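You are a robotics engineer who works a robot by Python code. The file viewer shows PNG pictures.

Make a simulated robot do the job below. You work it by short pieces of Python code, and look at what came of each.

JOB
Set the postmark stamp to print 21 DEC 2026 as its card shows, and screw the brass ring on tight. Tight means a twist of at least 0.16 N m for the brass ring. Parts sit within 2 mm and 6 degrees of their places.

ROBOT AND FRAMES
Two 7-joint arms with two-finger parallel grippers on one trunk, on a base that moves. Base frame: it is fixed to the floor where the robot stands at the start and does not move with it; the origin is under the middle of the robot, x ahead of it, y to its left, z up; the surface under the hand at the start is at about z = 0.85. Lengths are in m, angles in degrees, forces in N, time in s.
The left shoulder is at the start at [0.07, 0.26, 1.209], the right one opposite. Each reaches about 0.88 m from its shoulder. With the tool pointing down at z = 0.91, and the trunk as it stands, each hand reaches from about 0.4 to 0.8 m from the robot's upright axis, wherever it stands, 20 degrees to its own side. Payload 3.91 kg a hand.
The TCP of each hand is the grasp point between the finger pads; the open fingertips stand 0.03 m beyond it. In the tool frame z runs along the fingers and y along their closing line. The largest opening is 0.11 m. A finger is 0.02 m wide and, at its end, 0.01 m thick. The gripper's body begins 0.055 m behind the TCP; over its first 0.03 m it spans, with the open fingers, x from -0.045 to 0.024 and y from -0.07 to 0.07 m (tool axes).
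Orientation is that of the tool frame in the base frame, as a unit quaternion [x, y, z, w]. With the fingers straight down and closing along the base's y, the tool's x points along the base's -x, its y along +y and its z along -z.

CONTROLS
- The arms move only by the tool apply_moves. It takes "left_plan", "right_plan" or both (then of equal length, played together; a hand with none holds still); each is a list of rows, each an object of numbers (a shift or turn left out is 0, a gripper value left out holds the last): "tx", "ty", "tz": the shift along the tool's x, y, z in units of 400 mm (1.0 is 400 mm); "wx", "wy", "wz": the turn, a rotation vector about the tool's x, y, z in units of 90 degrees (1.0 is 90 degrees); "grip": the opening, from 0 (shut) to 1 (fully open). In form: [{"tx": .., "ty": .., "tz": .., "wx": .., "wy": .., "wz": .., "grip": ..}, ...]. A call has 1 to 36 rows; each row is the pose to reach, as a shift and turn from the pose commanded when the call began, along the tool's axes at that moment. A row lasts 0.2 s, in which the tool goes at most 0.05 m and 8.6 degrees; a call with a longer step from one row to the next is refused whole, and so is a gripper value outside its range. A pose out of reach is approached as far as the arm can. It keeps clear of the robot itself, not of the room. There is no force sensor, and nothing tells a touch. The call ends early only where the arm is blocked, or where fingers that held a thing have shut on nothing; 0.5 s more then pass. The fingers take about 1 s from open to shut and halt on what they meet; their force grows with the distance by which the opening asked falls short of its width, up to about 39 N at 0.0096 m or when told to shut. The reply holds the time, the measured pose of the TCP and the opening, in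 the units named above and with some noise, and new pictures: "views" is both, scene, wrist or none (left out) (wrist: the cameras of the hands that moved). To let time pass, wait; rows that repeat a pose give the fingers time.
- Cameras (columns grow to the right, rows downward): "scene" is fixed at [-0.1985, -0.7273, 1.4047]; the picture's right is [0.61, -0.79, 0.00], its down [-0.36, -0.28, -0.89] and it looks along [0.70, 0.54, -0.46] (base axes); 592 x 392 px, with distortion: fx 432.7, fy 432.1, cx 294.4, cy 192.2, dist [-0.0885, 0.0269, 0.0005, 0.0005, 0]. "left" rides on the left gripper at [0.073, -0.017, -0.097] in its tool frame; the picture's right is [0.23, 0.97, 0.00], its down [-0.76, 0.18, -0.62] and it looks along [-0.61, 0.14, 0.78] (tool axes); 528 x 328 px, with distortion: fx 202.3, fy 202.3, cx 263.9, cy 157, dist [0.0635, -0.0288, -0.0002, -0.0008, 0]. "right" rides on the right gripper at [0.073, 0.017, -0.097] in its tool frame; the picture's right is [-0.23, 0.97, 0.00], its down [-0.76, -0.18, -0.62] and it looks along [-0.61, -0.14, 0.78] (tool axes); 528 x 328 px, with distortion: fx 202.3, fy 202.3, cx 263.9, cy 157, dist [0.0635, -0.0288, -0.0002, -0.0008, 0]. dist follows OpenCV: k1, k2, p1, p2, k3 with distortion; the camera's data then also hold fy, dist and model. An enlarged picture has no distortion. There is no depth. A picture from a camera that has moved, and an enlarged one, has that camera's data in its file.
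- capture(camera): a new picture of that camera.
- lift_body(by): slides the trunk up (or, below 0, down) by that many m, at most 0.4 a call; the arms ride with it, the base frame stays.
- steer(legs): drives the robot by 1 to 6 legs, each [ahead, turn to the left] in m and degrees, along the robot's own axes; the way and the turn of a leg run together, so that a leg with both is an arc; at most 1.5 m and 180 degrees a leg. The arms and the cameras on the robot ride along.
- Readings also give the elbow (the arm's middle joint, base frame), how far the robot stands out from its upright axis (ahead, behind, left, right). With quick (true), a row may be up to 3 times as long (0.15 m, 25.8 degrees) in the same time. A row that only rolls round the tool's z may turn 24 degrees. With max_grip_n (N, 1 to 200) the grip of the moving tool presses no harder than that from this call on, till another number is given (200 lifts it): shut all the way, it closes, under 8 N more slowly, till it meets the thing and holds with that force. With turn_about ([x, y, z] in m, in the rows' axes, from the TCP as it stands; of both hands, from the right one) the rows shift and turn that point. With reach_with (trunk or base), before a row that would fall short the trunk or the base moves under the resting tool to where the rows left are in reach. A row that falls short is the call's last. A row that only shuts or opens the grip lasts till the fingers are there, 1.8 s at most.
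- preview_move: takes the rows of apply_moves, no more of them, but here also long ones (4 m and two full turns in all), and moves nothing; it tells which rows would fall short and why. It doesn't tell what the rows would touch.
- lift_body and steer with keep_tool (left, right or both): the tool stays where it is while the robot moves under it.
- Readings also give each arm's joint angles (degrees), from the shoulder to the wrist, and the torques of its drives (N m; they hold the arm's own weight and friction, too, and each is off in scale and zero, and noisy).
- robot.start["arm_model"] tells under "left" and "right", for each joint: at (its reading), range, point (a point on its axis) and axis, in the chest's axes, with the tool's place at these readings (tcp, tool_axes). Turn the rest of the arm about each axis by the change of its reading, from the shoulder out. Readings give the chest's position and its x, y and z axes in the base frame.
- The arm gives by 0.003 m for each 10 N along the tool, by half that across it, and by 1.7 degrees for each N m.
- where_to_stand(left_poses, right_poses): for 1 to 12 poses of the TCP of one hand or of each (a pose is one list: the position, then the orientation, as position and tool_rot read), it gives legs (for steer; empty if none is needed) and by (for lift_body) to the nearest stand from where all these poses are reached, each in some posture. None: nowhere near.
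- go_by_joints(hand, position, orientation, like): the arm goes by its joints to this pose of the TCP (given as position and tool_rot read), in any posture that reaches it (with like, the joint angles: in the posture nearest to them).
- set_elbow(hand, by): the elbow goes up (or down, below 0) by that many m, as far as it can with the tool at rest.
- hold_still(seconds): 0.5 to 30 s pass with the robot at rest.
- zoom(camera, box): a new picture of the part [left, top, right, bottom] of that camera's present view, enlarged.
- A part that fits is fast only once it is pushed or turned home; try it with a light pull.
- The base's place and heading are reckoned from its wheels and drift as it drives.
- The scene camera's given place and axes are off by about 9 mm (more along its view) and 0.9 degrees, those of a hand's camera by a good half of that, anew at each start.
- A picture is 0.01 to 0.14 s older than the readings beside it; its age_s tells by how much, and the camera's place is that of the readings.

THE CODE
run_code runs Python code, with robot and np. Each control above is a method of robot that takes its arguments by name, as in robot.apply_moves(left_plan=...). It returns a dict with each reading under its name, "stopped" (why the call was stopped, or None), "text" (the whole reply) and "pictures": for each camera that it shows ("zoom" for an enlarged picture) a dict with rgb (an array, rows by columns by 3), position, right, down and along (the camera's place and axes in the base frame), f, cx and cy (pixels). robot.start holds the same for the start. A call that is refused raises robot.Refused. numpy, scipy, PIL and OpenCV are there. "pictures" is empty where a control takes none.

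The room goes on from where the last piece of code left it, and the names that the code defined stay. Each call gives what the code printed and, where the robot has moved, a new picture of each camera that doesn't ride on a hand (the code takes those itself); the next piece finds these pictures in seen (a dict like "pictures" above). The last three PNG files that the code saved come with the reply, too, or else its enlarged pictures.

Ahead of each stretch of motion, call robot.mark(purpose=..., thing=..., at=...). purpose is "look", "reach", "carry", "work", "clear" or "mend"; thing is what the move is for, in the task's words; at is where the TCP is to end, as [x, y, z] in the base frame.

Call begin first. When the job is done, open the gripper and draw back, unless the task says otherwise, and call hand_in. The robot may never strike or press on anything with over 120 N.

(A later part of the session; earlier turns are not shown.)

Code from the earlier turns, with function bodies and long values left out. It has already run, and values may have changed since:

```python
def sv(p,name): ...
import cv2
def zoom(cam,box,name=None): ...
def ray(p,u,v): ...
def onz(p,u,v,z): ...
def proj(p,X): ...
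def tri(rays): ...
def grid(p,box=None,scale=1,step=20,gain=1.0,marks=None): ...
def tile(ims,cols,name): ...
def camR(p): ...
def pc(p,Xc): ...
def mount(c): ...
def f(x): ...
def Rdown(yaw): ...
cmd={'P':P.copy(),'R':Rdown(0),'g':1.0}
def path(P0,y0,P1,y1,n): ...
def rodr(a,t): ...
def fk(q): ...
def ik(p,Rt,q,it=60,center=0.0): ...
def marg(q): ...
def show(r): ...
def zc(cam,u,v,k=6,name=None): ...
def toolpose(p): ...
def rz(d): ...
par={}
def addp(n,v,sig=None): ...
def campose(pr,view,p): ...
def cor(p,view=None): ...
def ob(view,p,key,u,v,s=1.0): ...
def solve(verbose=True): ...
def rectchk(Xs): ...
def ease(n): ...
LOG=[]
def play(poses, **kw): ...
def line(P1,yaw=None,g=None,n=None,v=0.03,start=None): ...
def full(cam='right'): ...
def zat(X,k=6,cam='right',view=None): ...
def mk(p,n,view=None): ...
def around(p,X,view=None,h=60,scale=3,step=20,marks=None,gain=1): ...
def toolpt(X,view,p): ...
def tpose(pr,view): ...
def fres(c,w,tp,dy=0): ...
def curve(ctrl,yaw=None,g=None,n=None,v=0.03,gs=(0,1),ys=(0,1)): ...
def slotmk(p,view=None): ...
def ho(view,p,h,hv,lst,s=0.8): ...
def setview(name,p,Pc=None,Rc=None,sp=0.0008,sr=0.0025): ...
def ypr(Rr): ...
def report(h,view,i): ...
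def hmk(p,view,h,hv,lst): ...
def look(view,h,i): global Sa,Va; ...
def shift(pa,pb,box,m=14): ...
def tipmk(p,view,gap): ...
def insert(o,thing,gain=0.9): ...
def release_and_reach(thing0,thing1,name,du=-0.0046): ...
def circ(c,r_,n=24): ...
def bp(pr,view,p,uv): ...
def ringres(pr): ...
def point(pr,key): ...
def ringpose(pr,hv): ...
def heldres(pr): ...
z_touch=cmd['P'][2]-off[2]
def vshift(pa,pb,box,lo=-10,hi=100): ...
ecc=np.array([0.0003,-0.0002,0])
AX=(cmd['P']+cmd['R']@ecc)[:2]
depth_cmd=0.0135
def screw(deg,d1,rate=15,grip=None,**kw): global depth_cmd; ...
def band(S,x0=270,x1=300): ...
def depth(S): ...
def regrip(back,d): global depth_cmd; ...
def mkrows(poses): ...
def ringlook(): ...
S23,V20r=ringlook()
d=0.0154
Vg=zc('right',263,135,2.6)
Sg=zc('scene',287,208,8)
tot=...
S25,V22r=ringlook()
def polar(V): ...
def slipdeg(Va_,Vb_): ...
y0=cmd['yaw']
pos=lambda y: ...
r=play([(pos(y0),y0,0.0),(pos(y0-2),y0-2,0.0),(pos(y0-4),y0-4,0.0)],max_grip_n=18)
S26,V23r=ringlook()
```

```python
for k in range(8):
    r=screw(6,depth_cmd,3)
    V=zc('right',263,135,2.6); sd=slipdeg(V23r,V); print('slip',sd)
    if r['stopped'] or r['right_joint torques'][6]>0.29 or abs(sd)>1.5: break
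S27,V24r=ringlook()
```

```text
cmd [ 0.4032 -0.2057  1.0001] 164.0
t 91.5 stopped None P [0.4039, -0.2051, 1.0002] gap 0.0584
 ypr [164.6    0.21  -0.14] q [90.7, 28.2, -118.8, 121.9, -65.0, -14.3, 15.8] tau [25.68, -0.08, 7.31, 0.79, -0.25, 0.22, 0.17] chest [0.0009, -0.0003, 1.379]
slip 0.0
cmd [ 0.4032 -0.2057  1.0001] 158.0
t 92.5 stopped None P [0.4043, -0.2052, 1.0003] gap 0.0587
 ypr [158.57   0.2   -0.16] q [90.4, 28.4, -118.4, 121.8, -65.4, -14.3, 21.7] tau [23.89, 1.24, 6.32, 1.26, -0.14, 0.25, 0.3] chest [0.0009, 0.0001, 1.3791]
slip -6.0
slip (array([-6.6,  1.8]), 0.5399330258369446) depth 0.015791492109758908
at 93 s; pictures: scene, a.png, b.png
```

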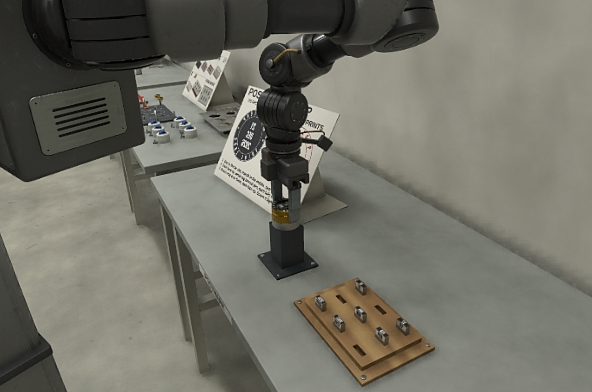

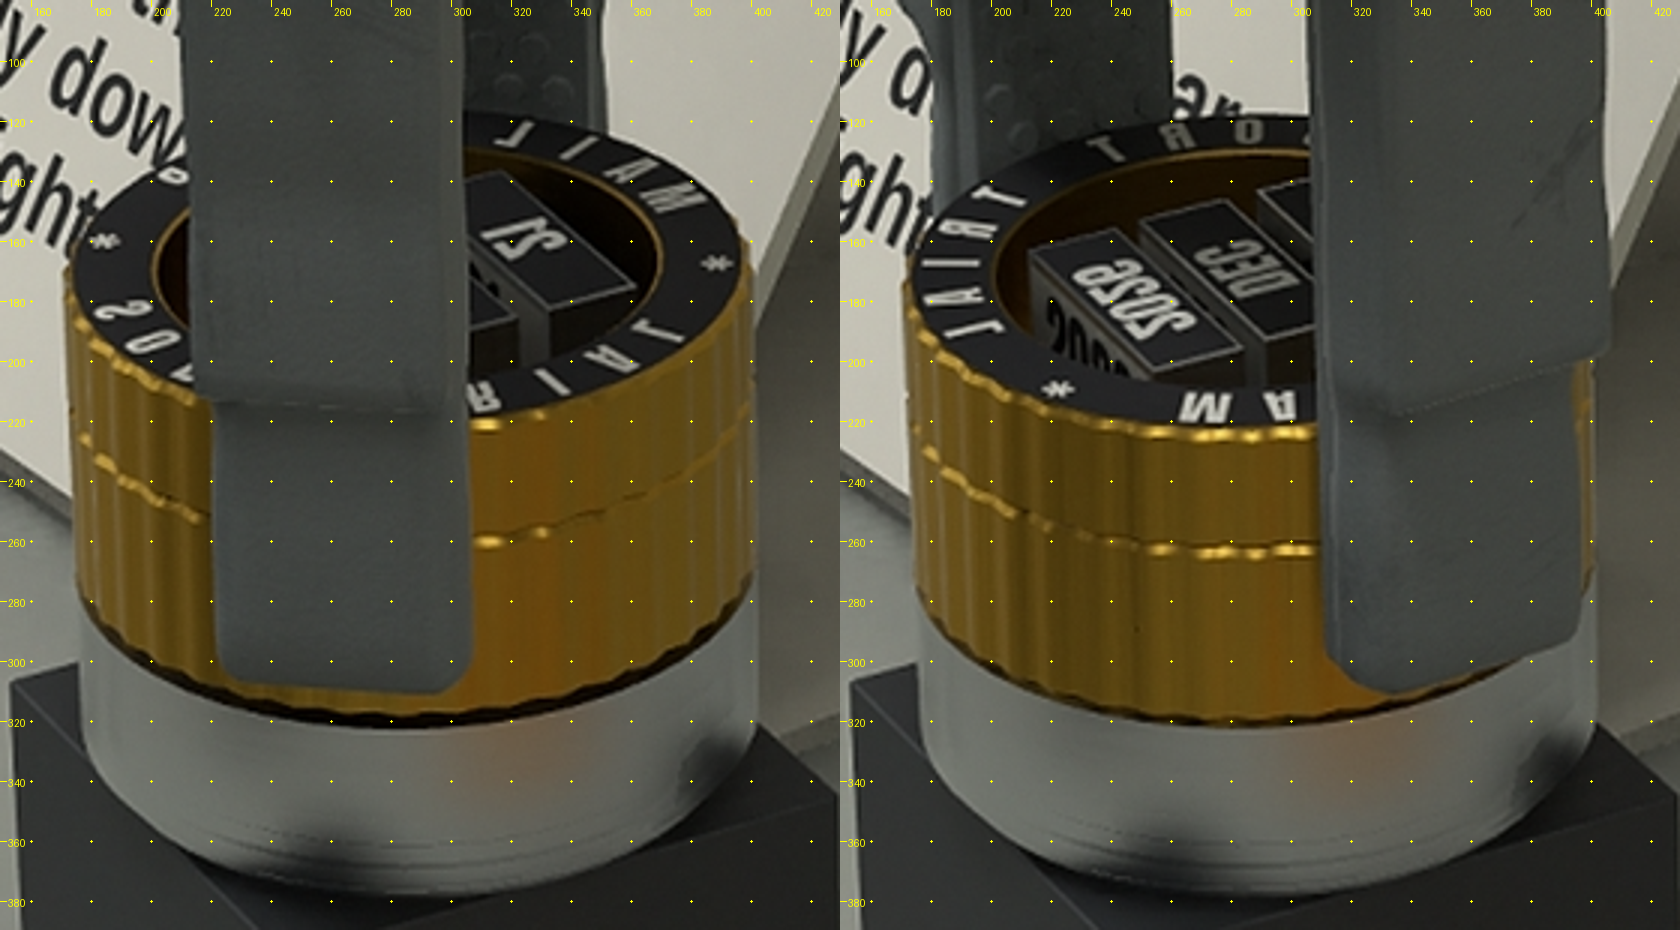

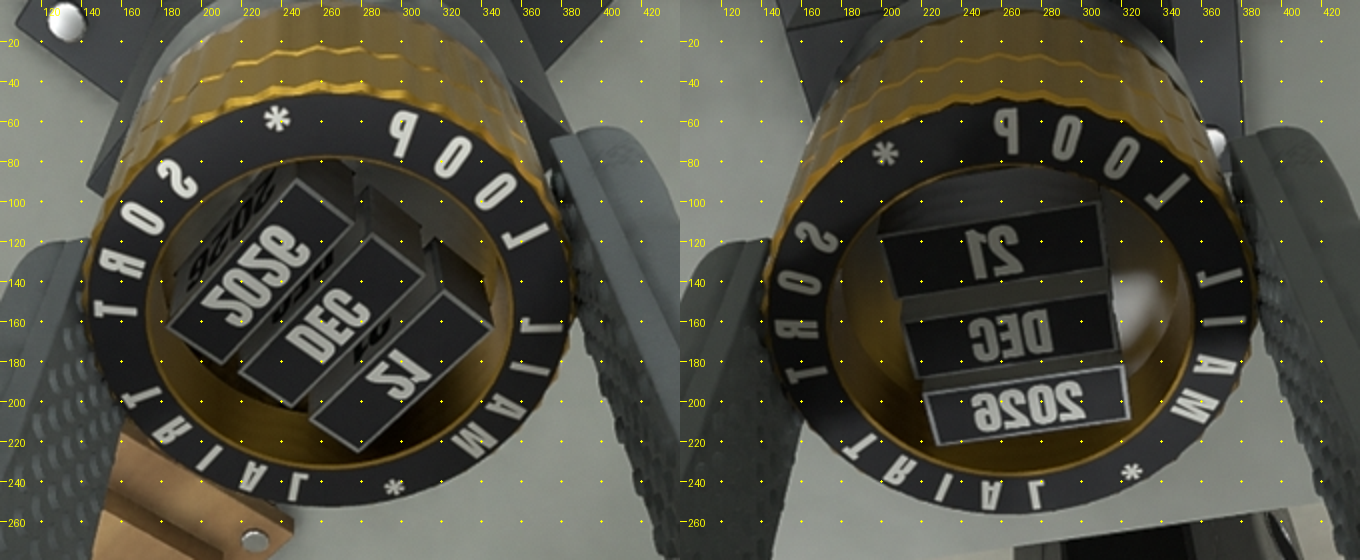

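```python
p=cmd['P']+[0,0,0.003]
robot.mark(purpose='work',thing='brass ring',at=[float(x) for x in p])
r=play([(p,cmd['yaw'],None)])
S28=zc('scene',287,208,8); print(depth(S27),depth(S28),shift(S27,S28,[210,195,300,230],8))
tile([grid(S27,[150,80,430,390],3),grid(S28,[150,80,430,390],3)],2,'a.png')
```

```text
cmd [ 0.4032 -0.2057  1.0031] 158.0
t 93.0 stopped None P [0.4043, -0.2052, 1.0004] gap 0.0587
 ypr [158.55   0.2   -0.16] q [90.5, 28.4, -118.3, 122.1, -65.5, -14.3, 22.0] tau [27.58, 1.57, 7.56, 1.58, -0.67, 0.22, 0.25] chest [0.0018, -0.0006, 1.3791]
0.015791492109758908 0.015774238649582988 (array([0., 0.]), 0.9989279508590698)
at 93 s; pictures: scene, a.png
```

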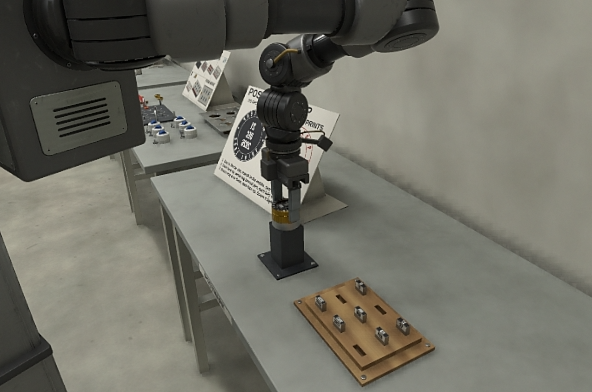

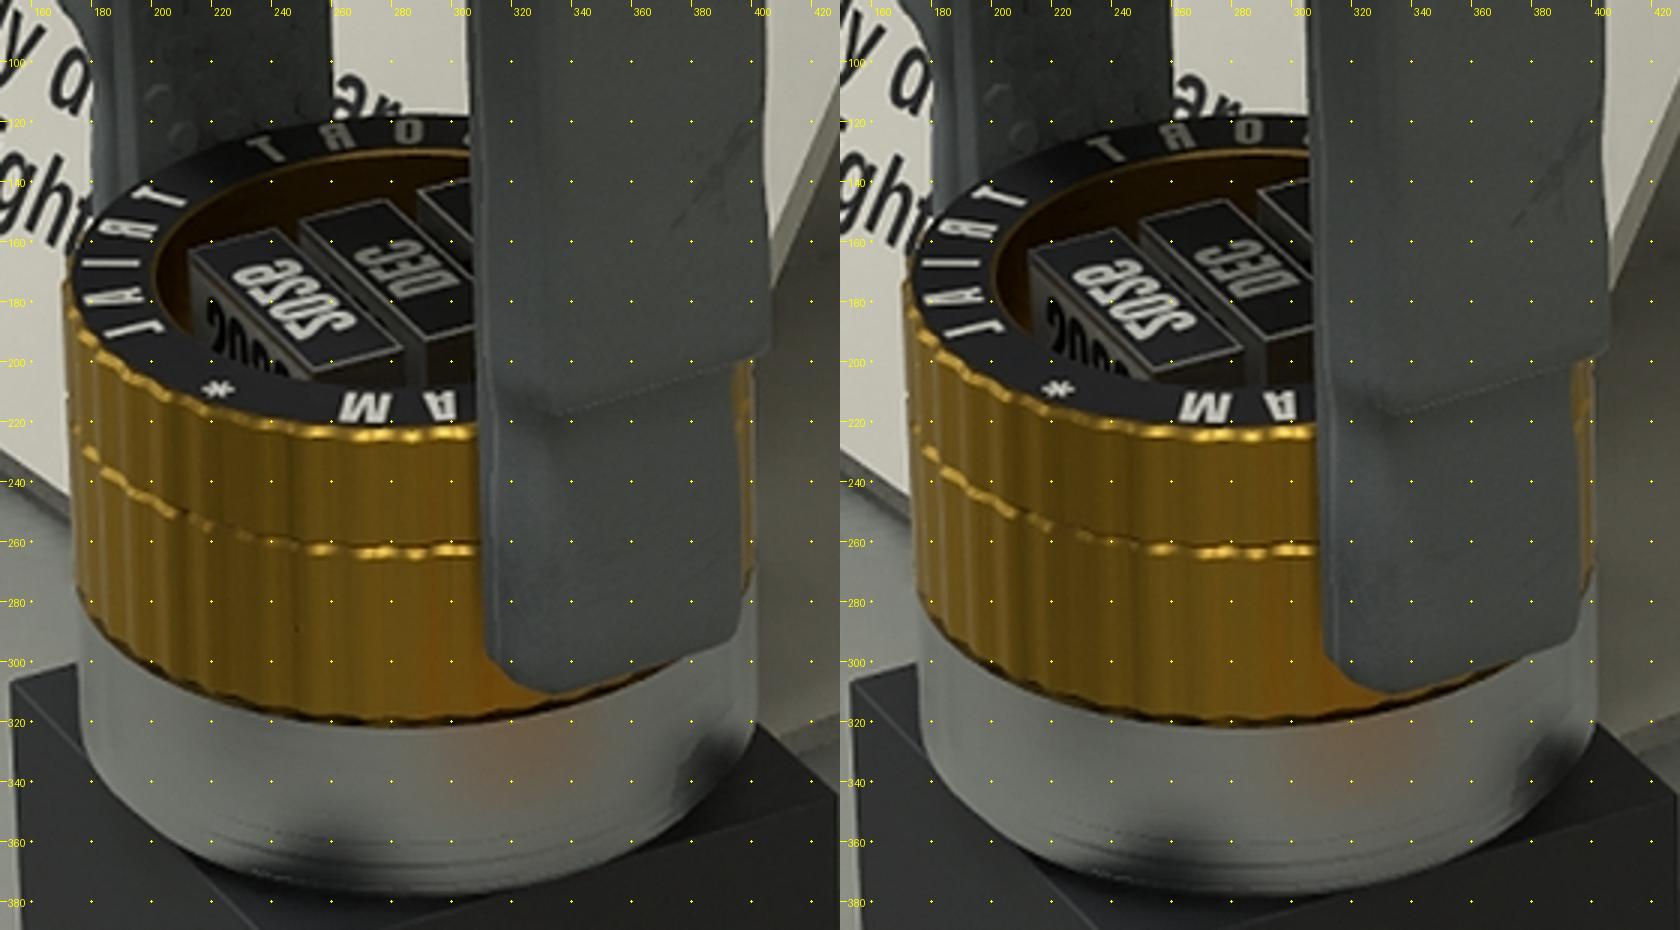

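```python
E=cmd['P']+[0,-0.02,0.11]
robot.mark(purpose='clear',thing='brass ring',at=[float(x) for x in E])
cmd['g']=0.08/0.11
pl=[(cmd['P'].copy(),cmd['yaw'],0.08/0.11)]+curve([cmd['P']+[0,0,0.07],E],g=1.0,v=0.022)
r=play(pl,max_grip_n=200)
S29=zc('scene',287,208,8,'a.png'); print(depth(S29),shift(S28,S29,[210,195,300,230],8))
Vf=zat(par['stamp'][:3]+[0,0,0.012],4.5); grid(Vf,scale=2,step=0).save('b.png')
zoom('scene',[285,265,440,390],'c.png')
```

```text
cmd [ 0.4032 -0.2257  1.1131] 158.0
t 95.2 stopped None P [0.4032, -0.2248, 1.112] gap 0.1097
 ypr [157.99   0.22  -0.04] q [105.8, 33.7, -113.4, 131.9, -70.6, 0.1, 27.6] tau [23.99, -1.51, 7.36, -0.28, -0.17, 0.22, -0.05] chest [-0.0011, -0.0016, 1.3791]
0.01578374907538057 (array([0., 0.]), 0.989684522151947)
at 95 s; pictures: scene, a.png, b.png, c.png
```

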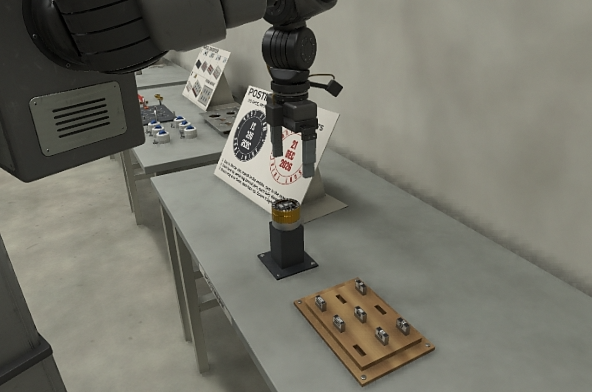

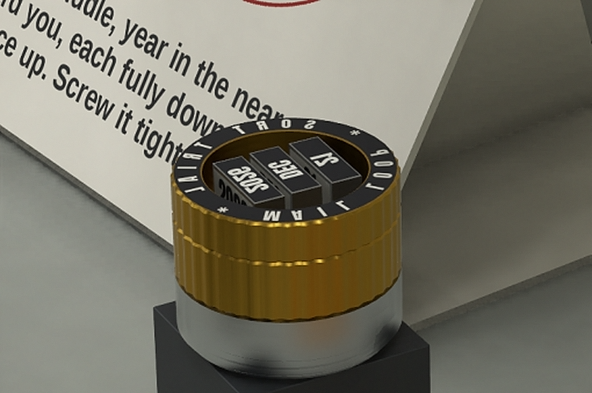

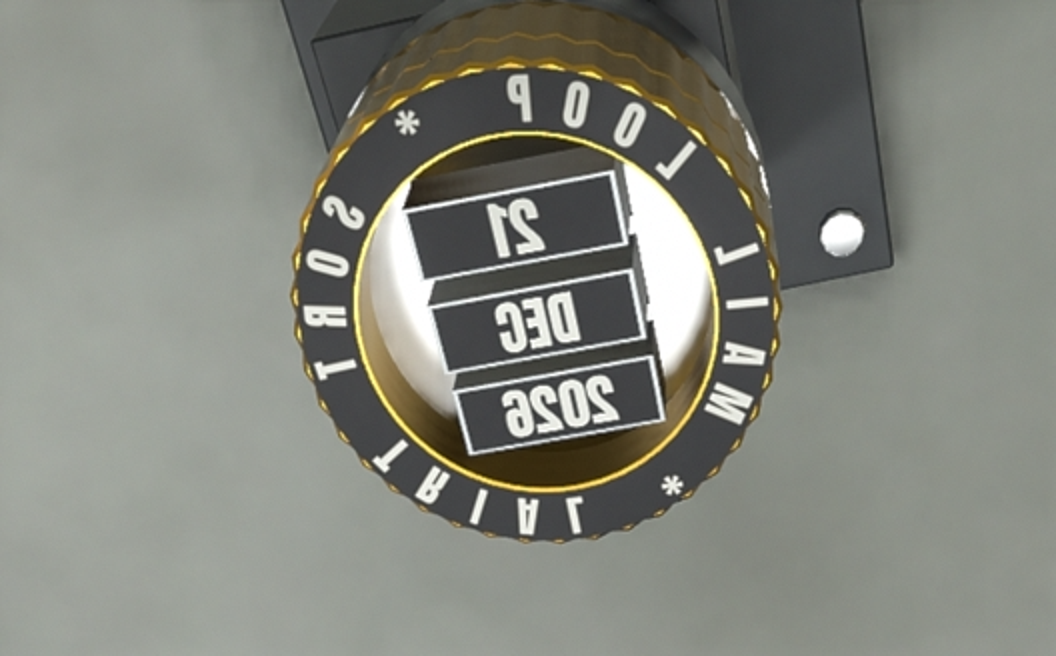

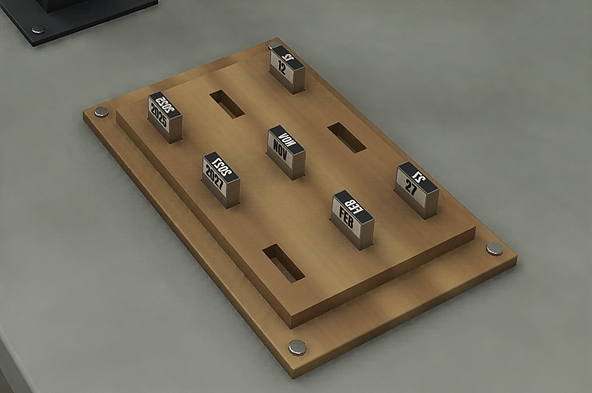

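Request:
hand_in()

```text
Handed in.
```

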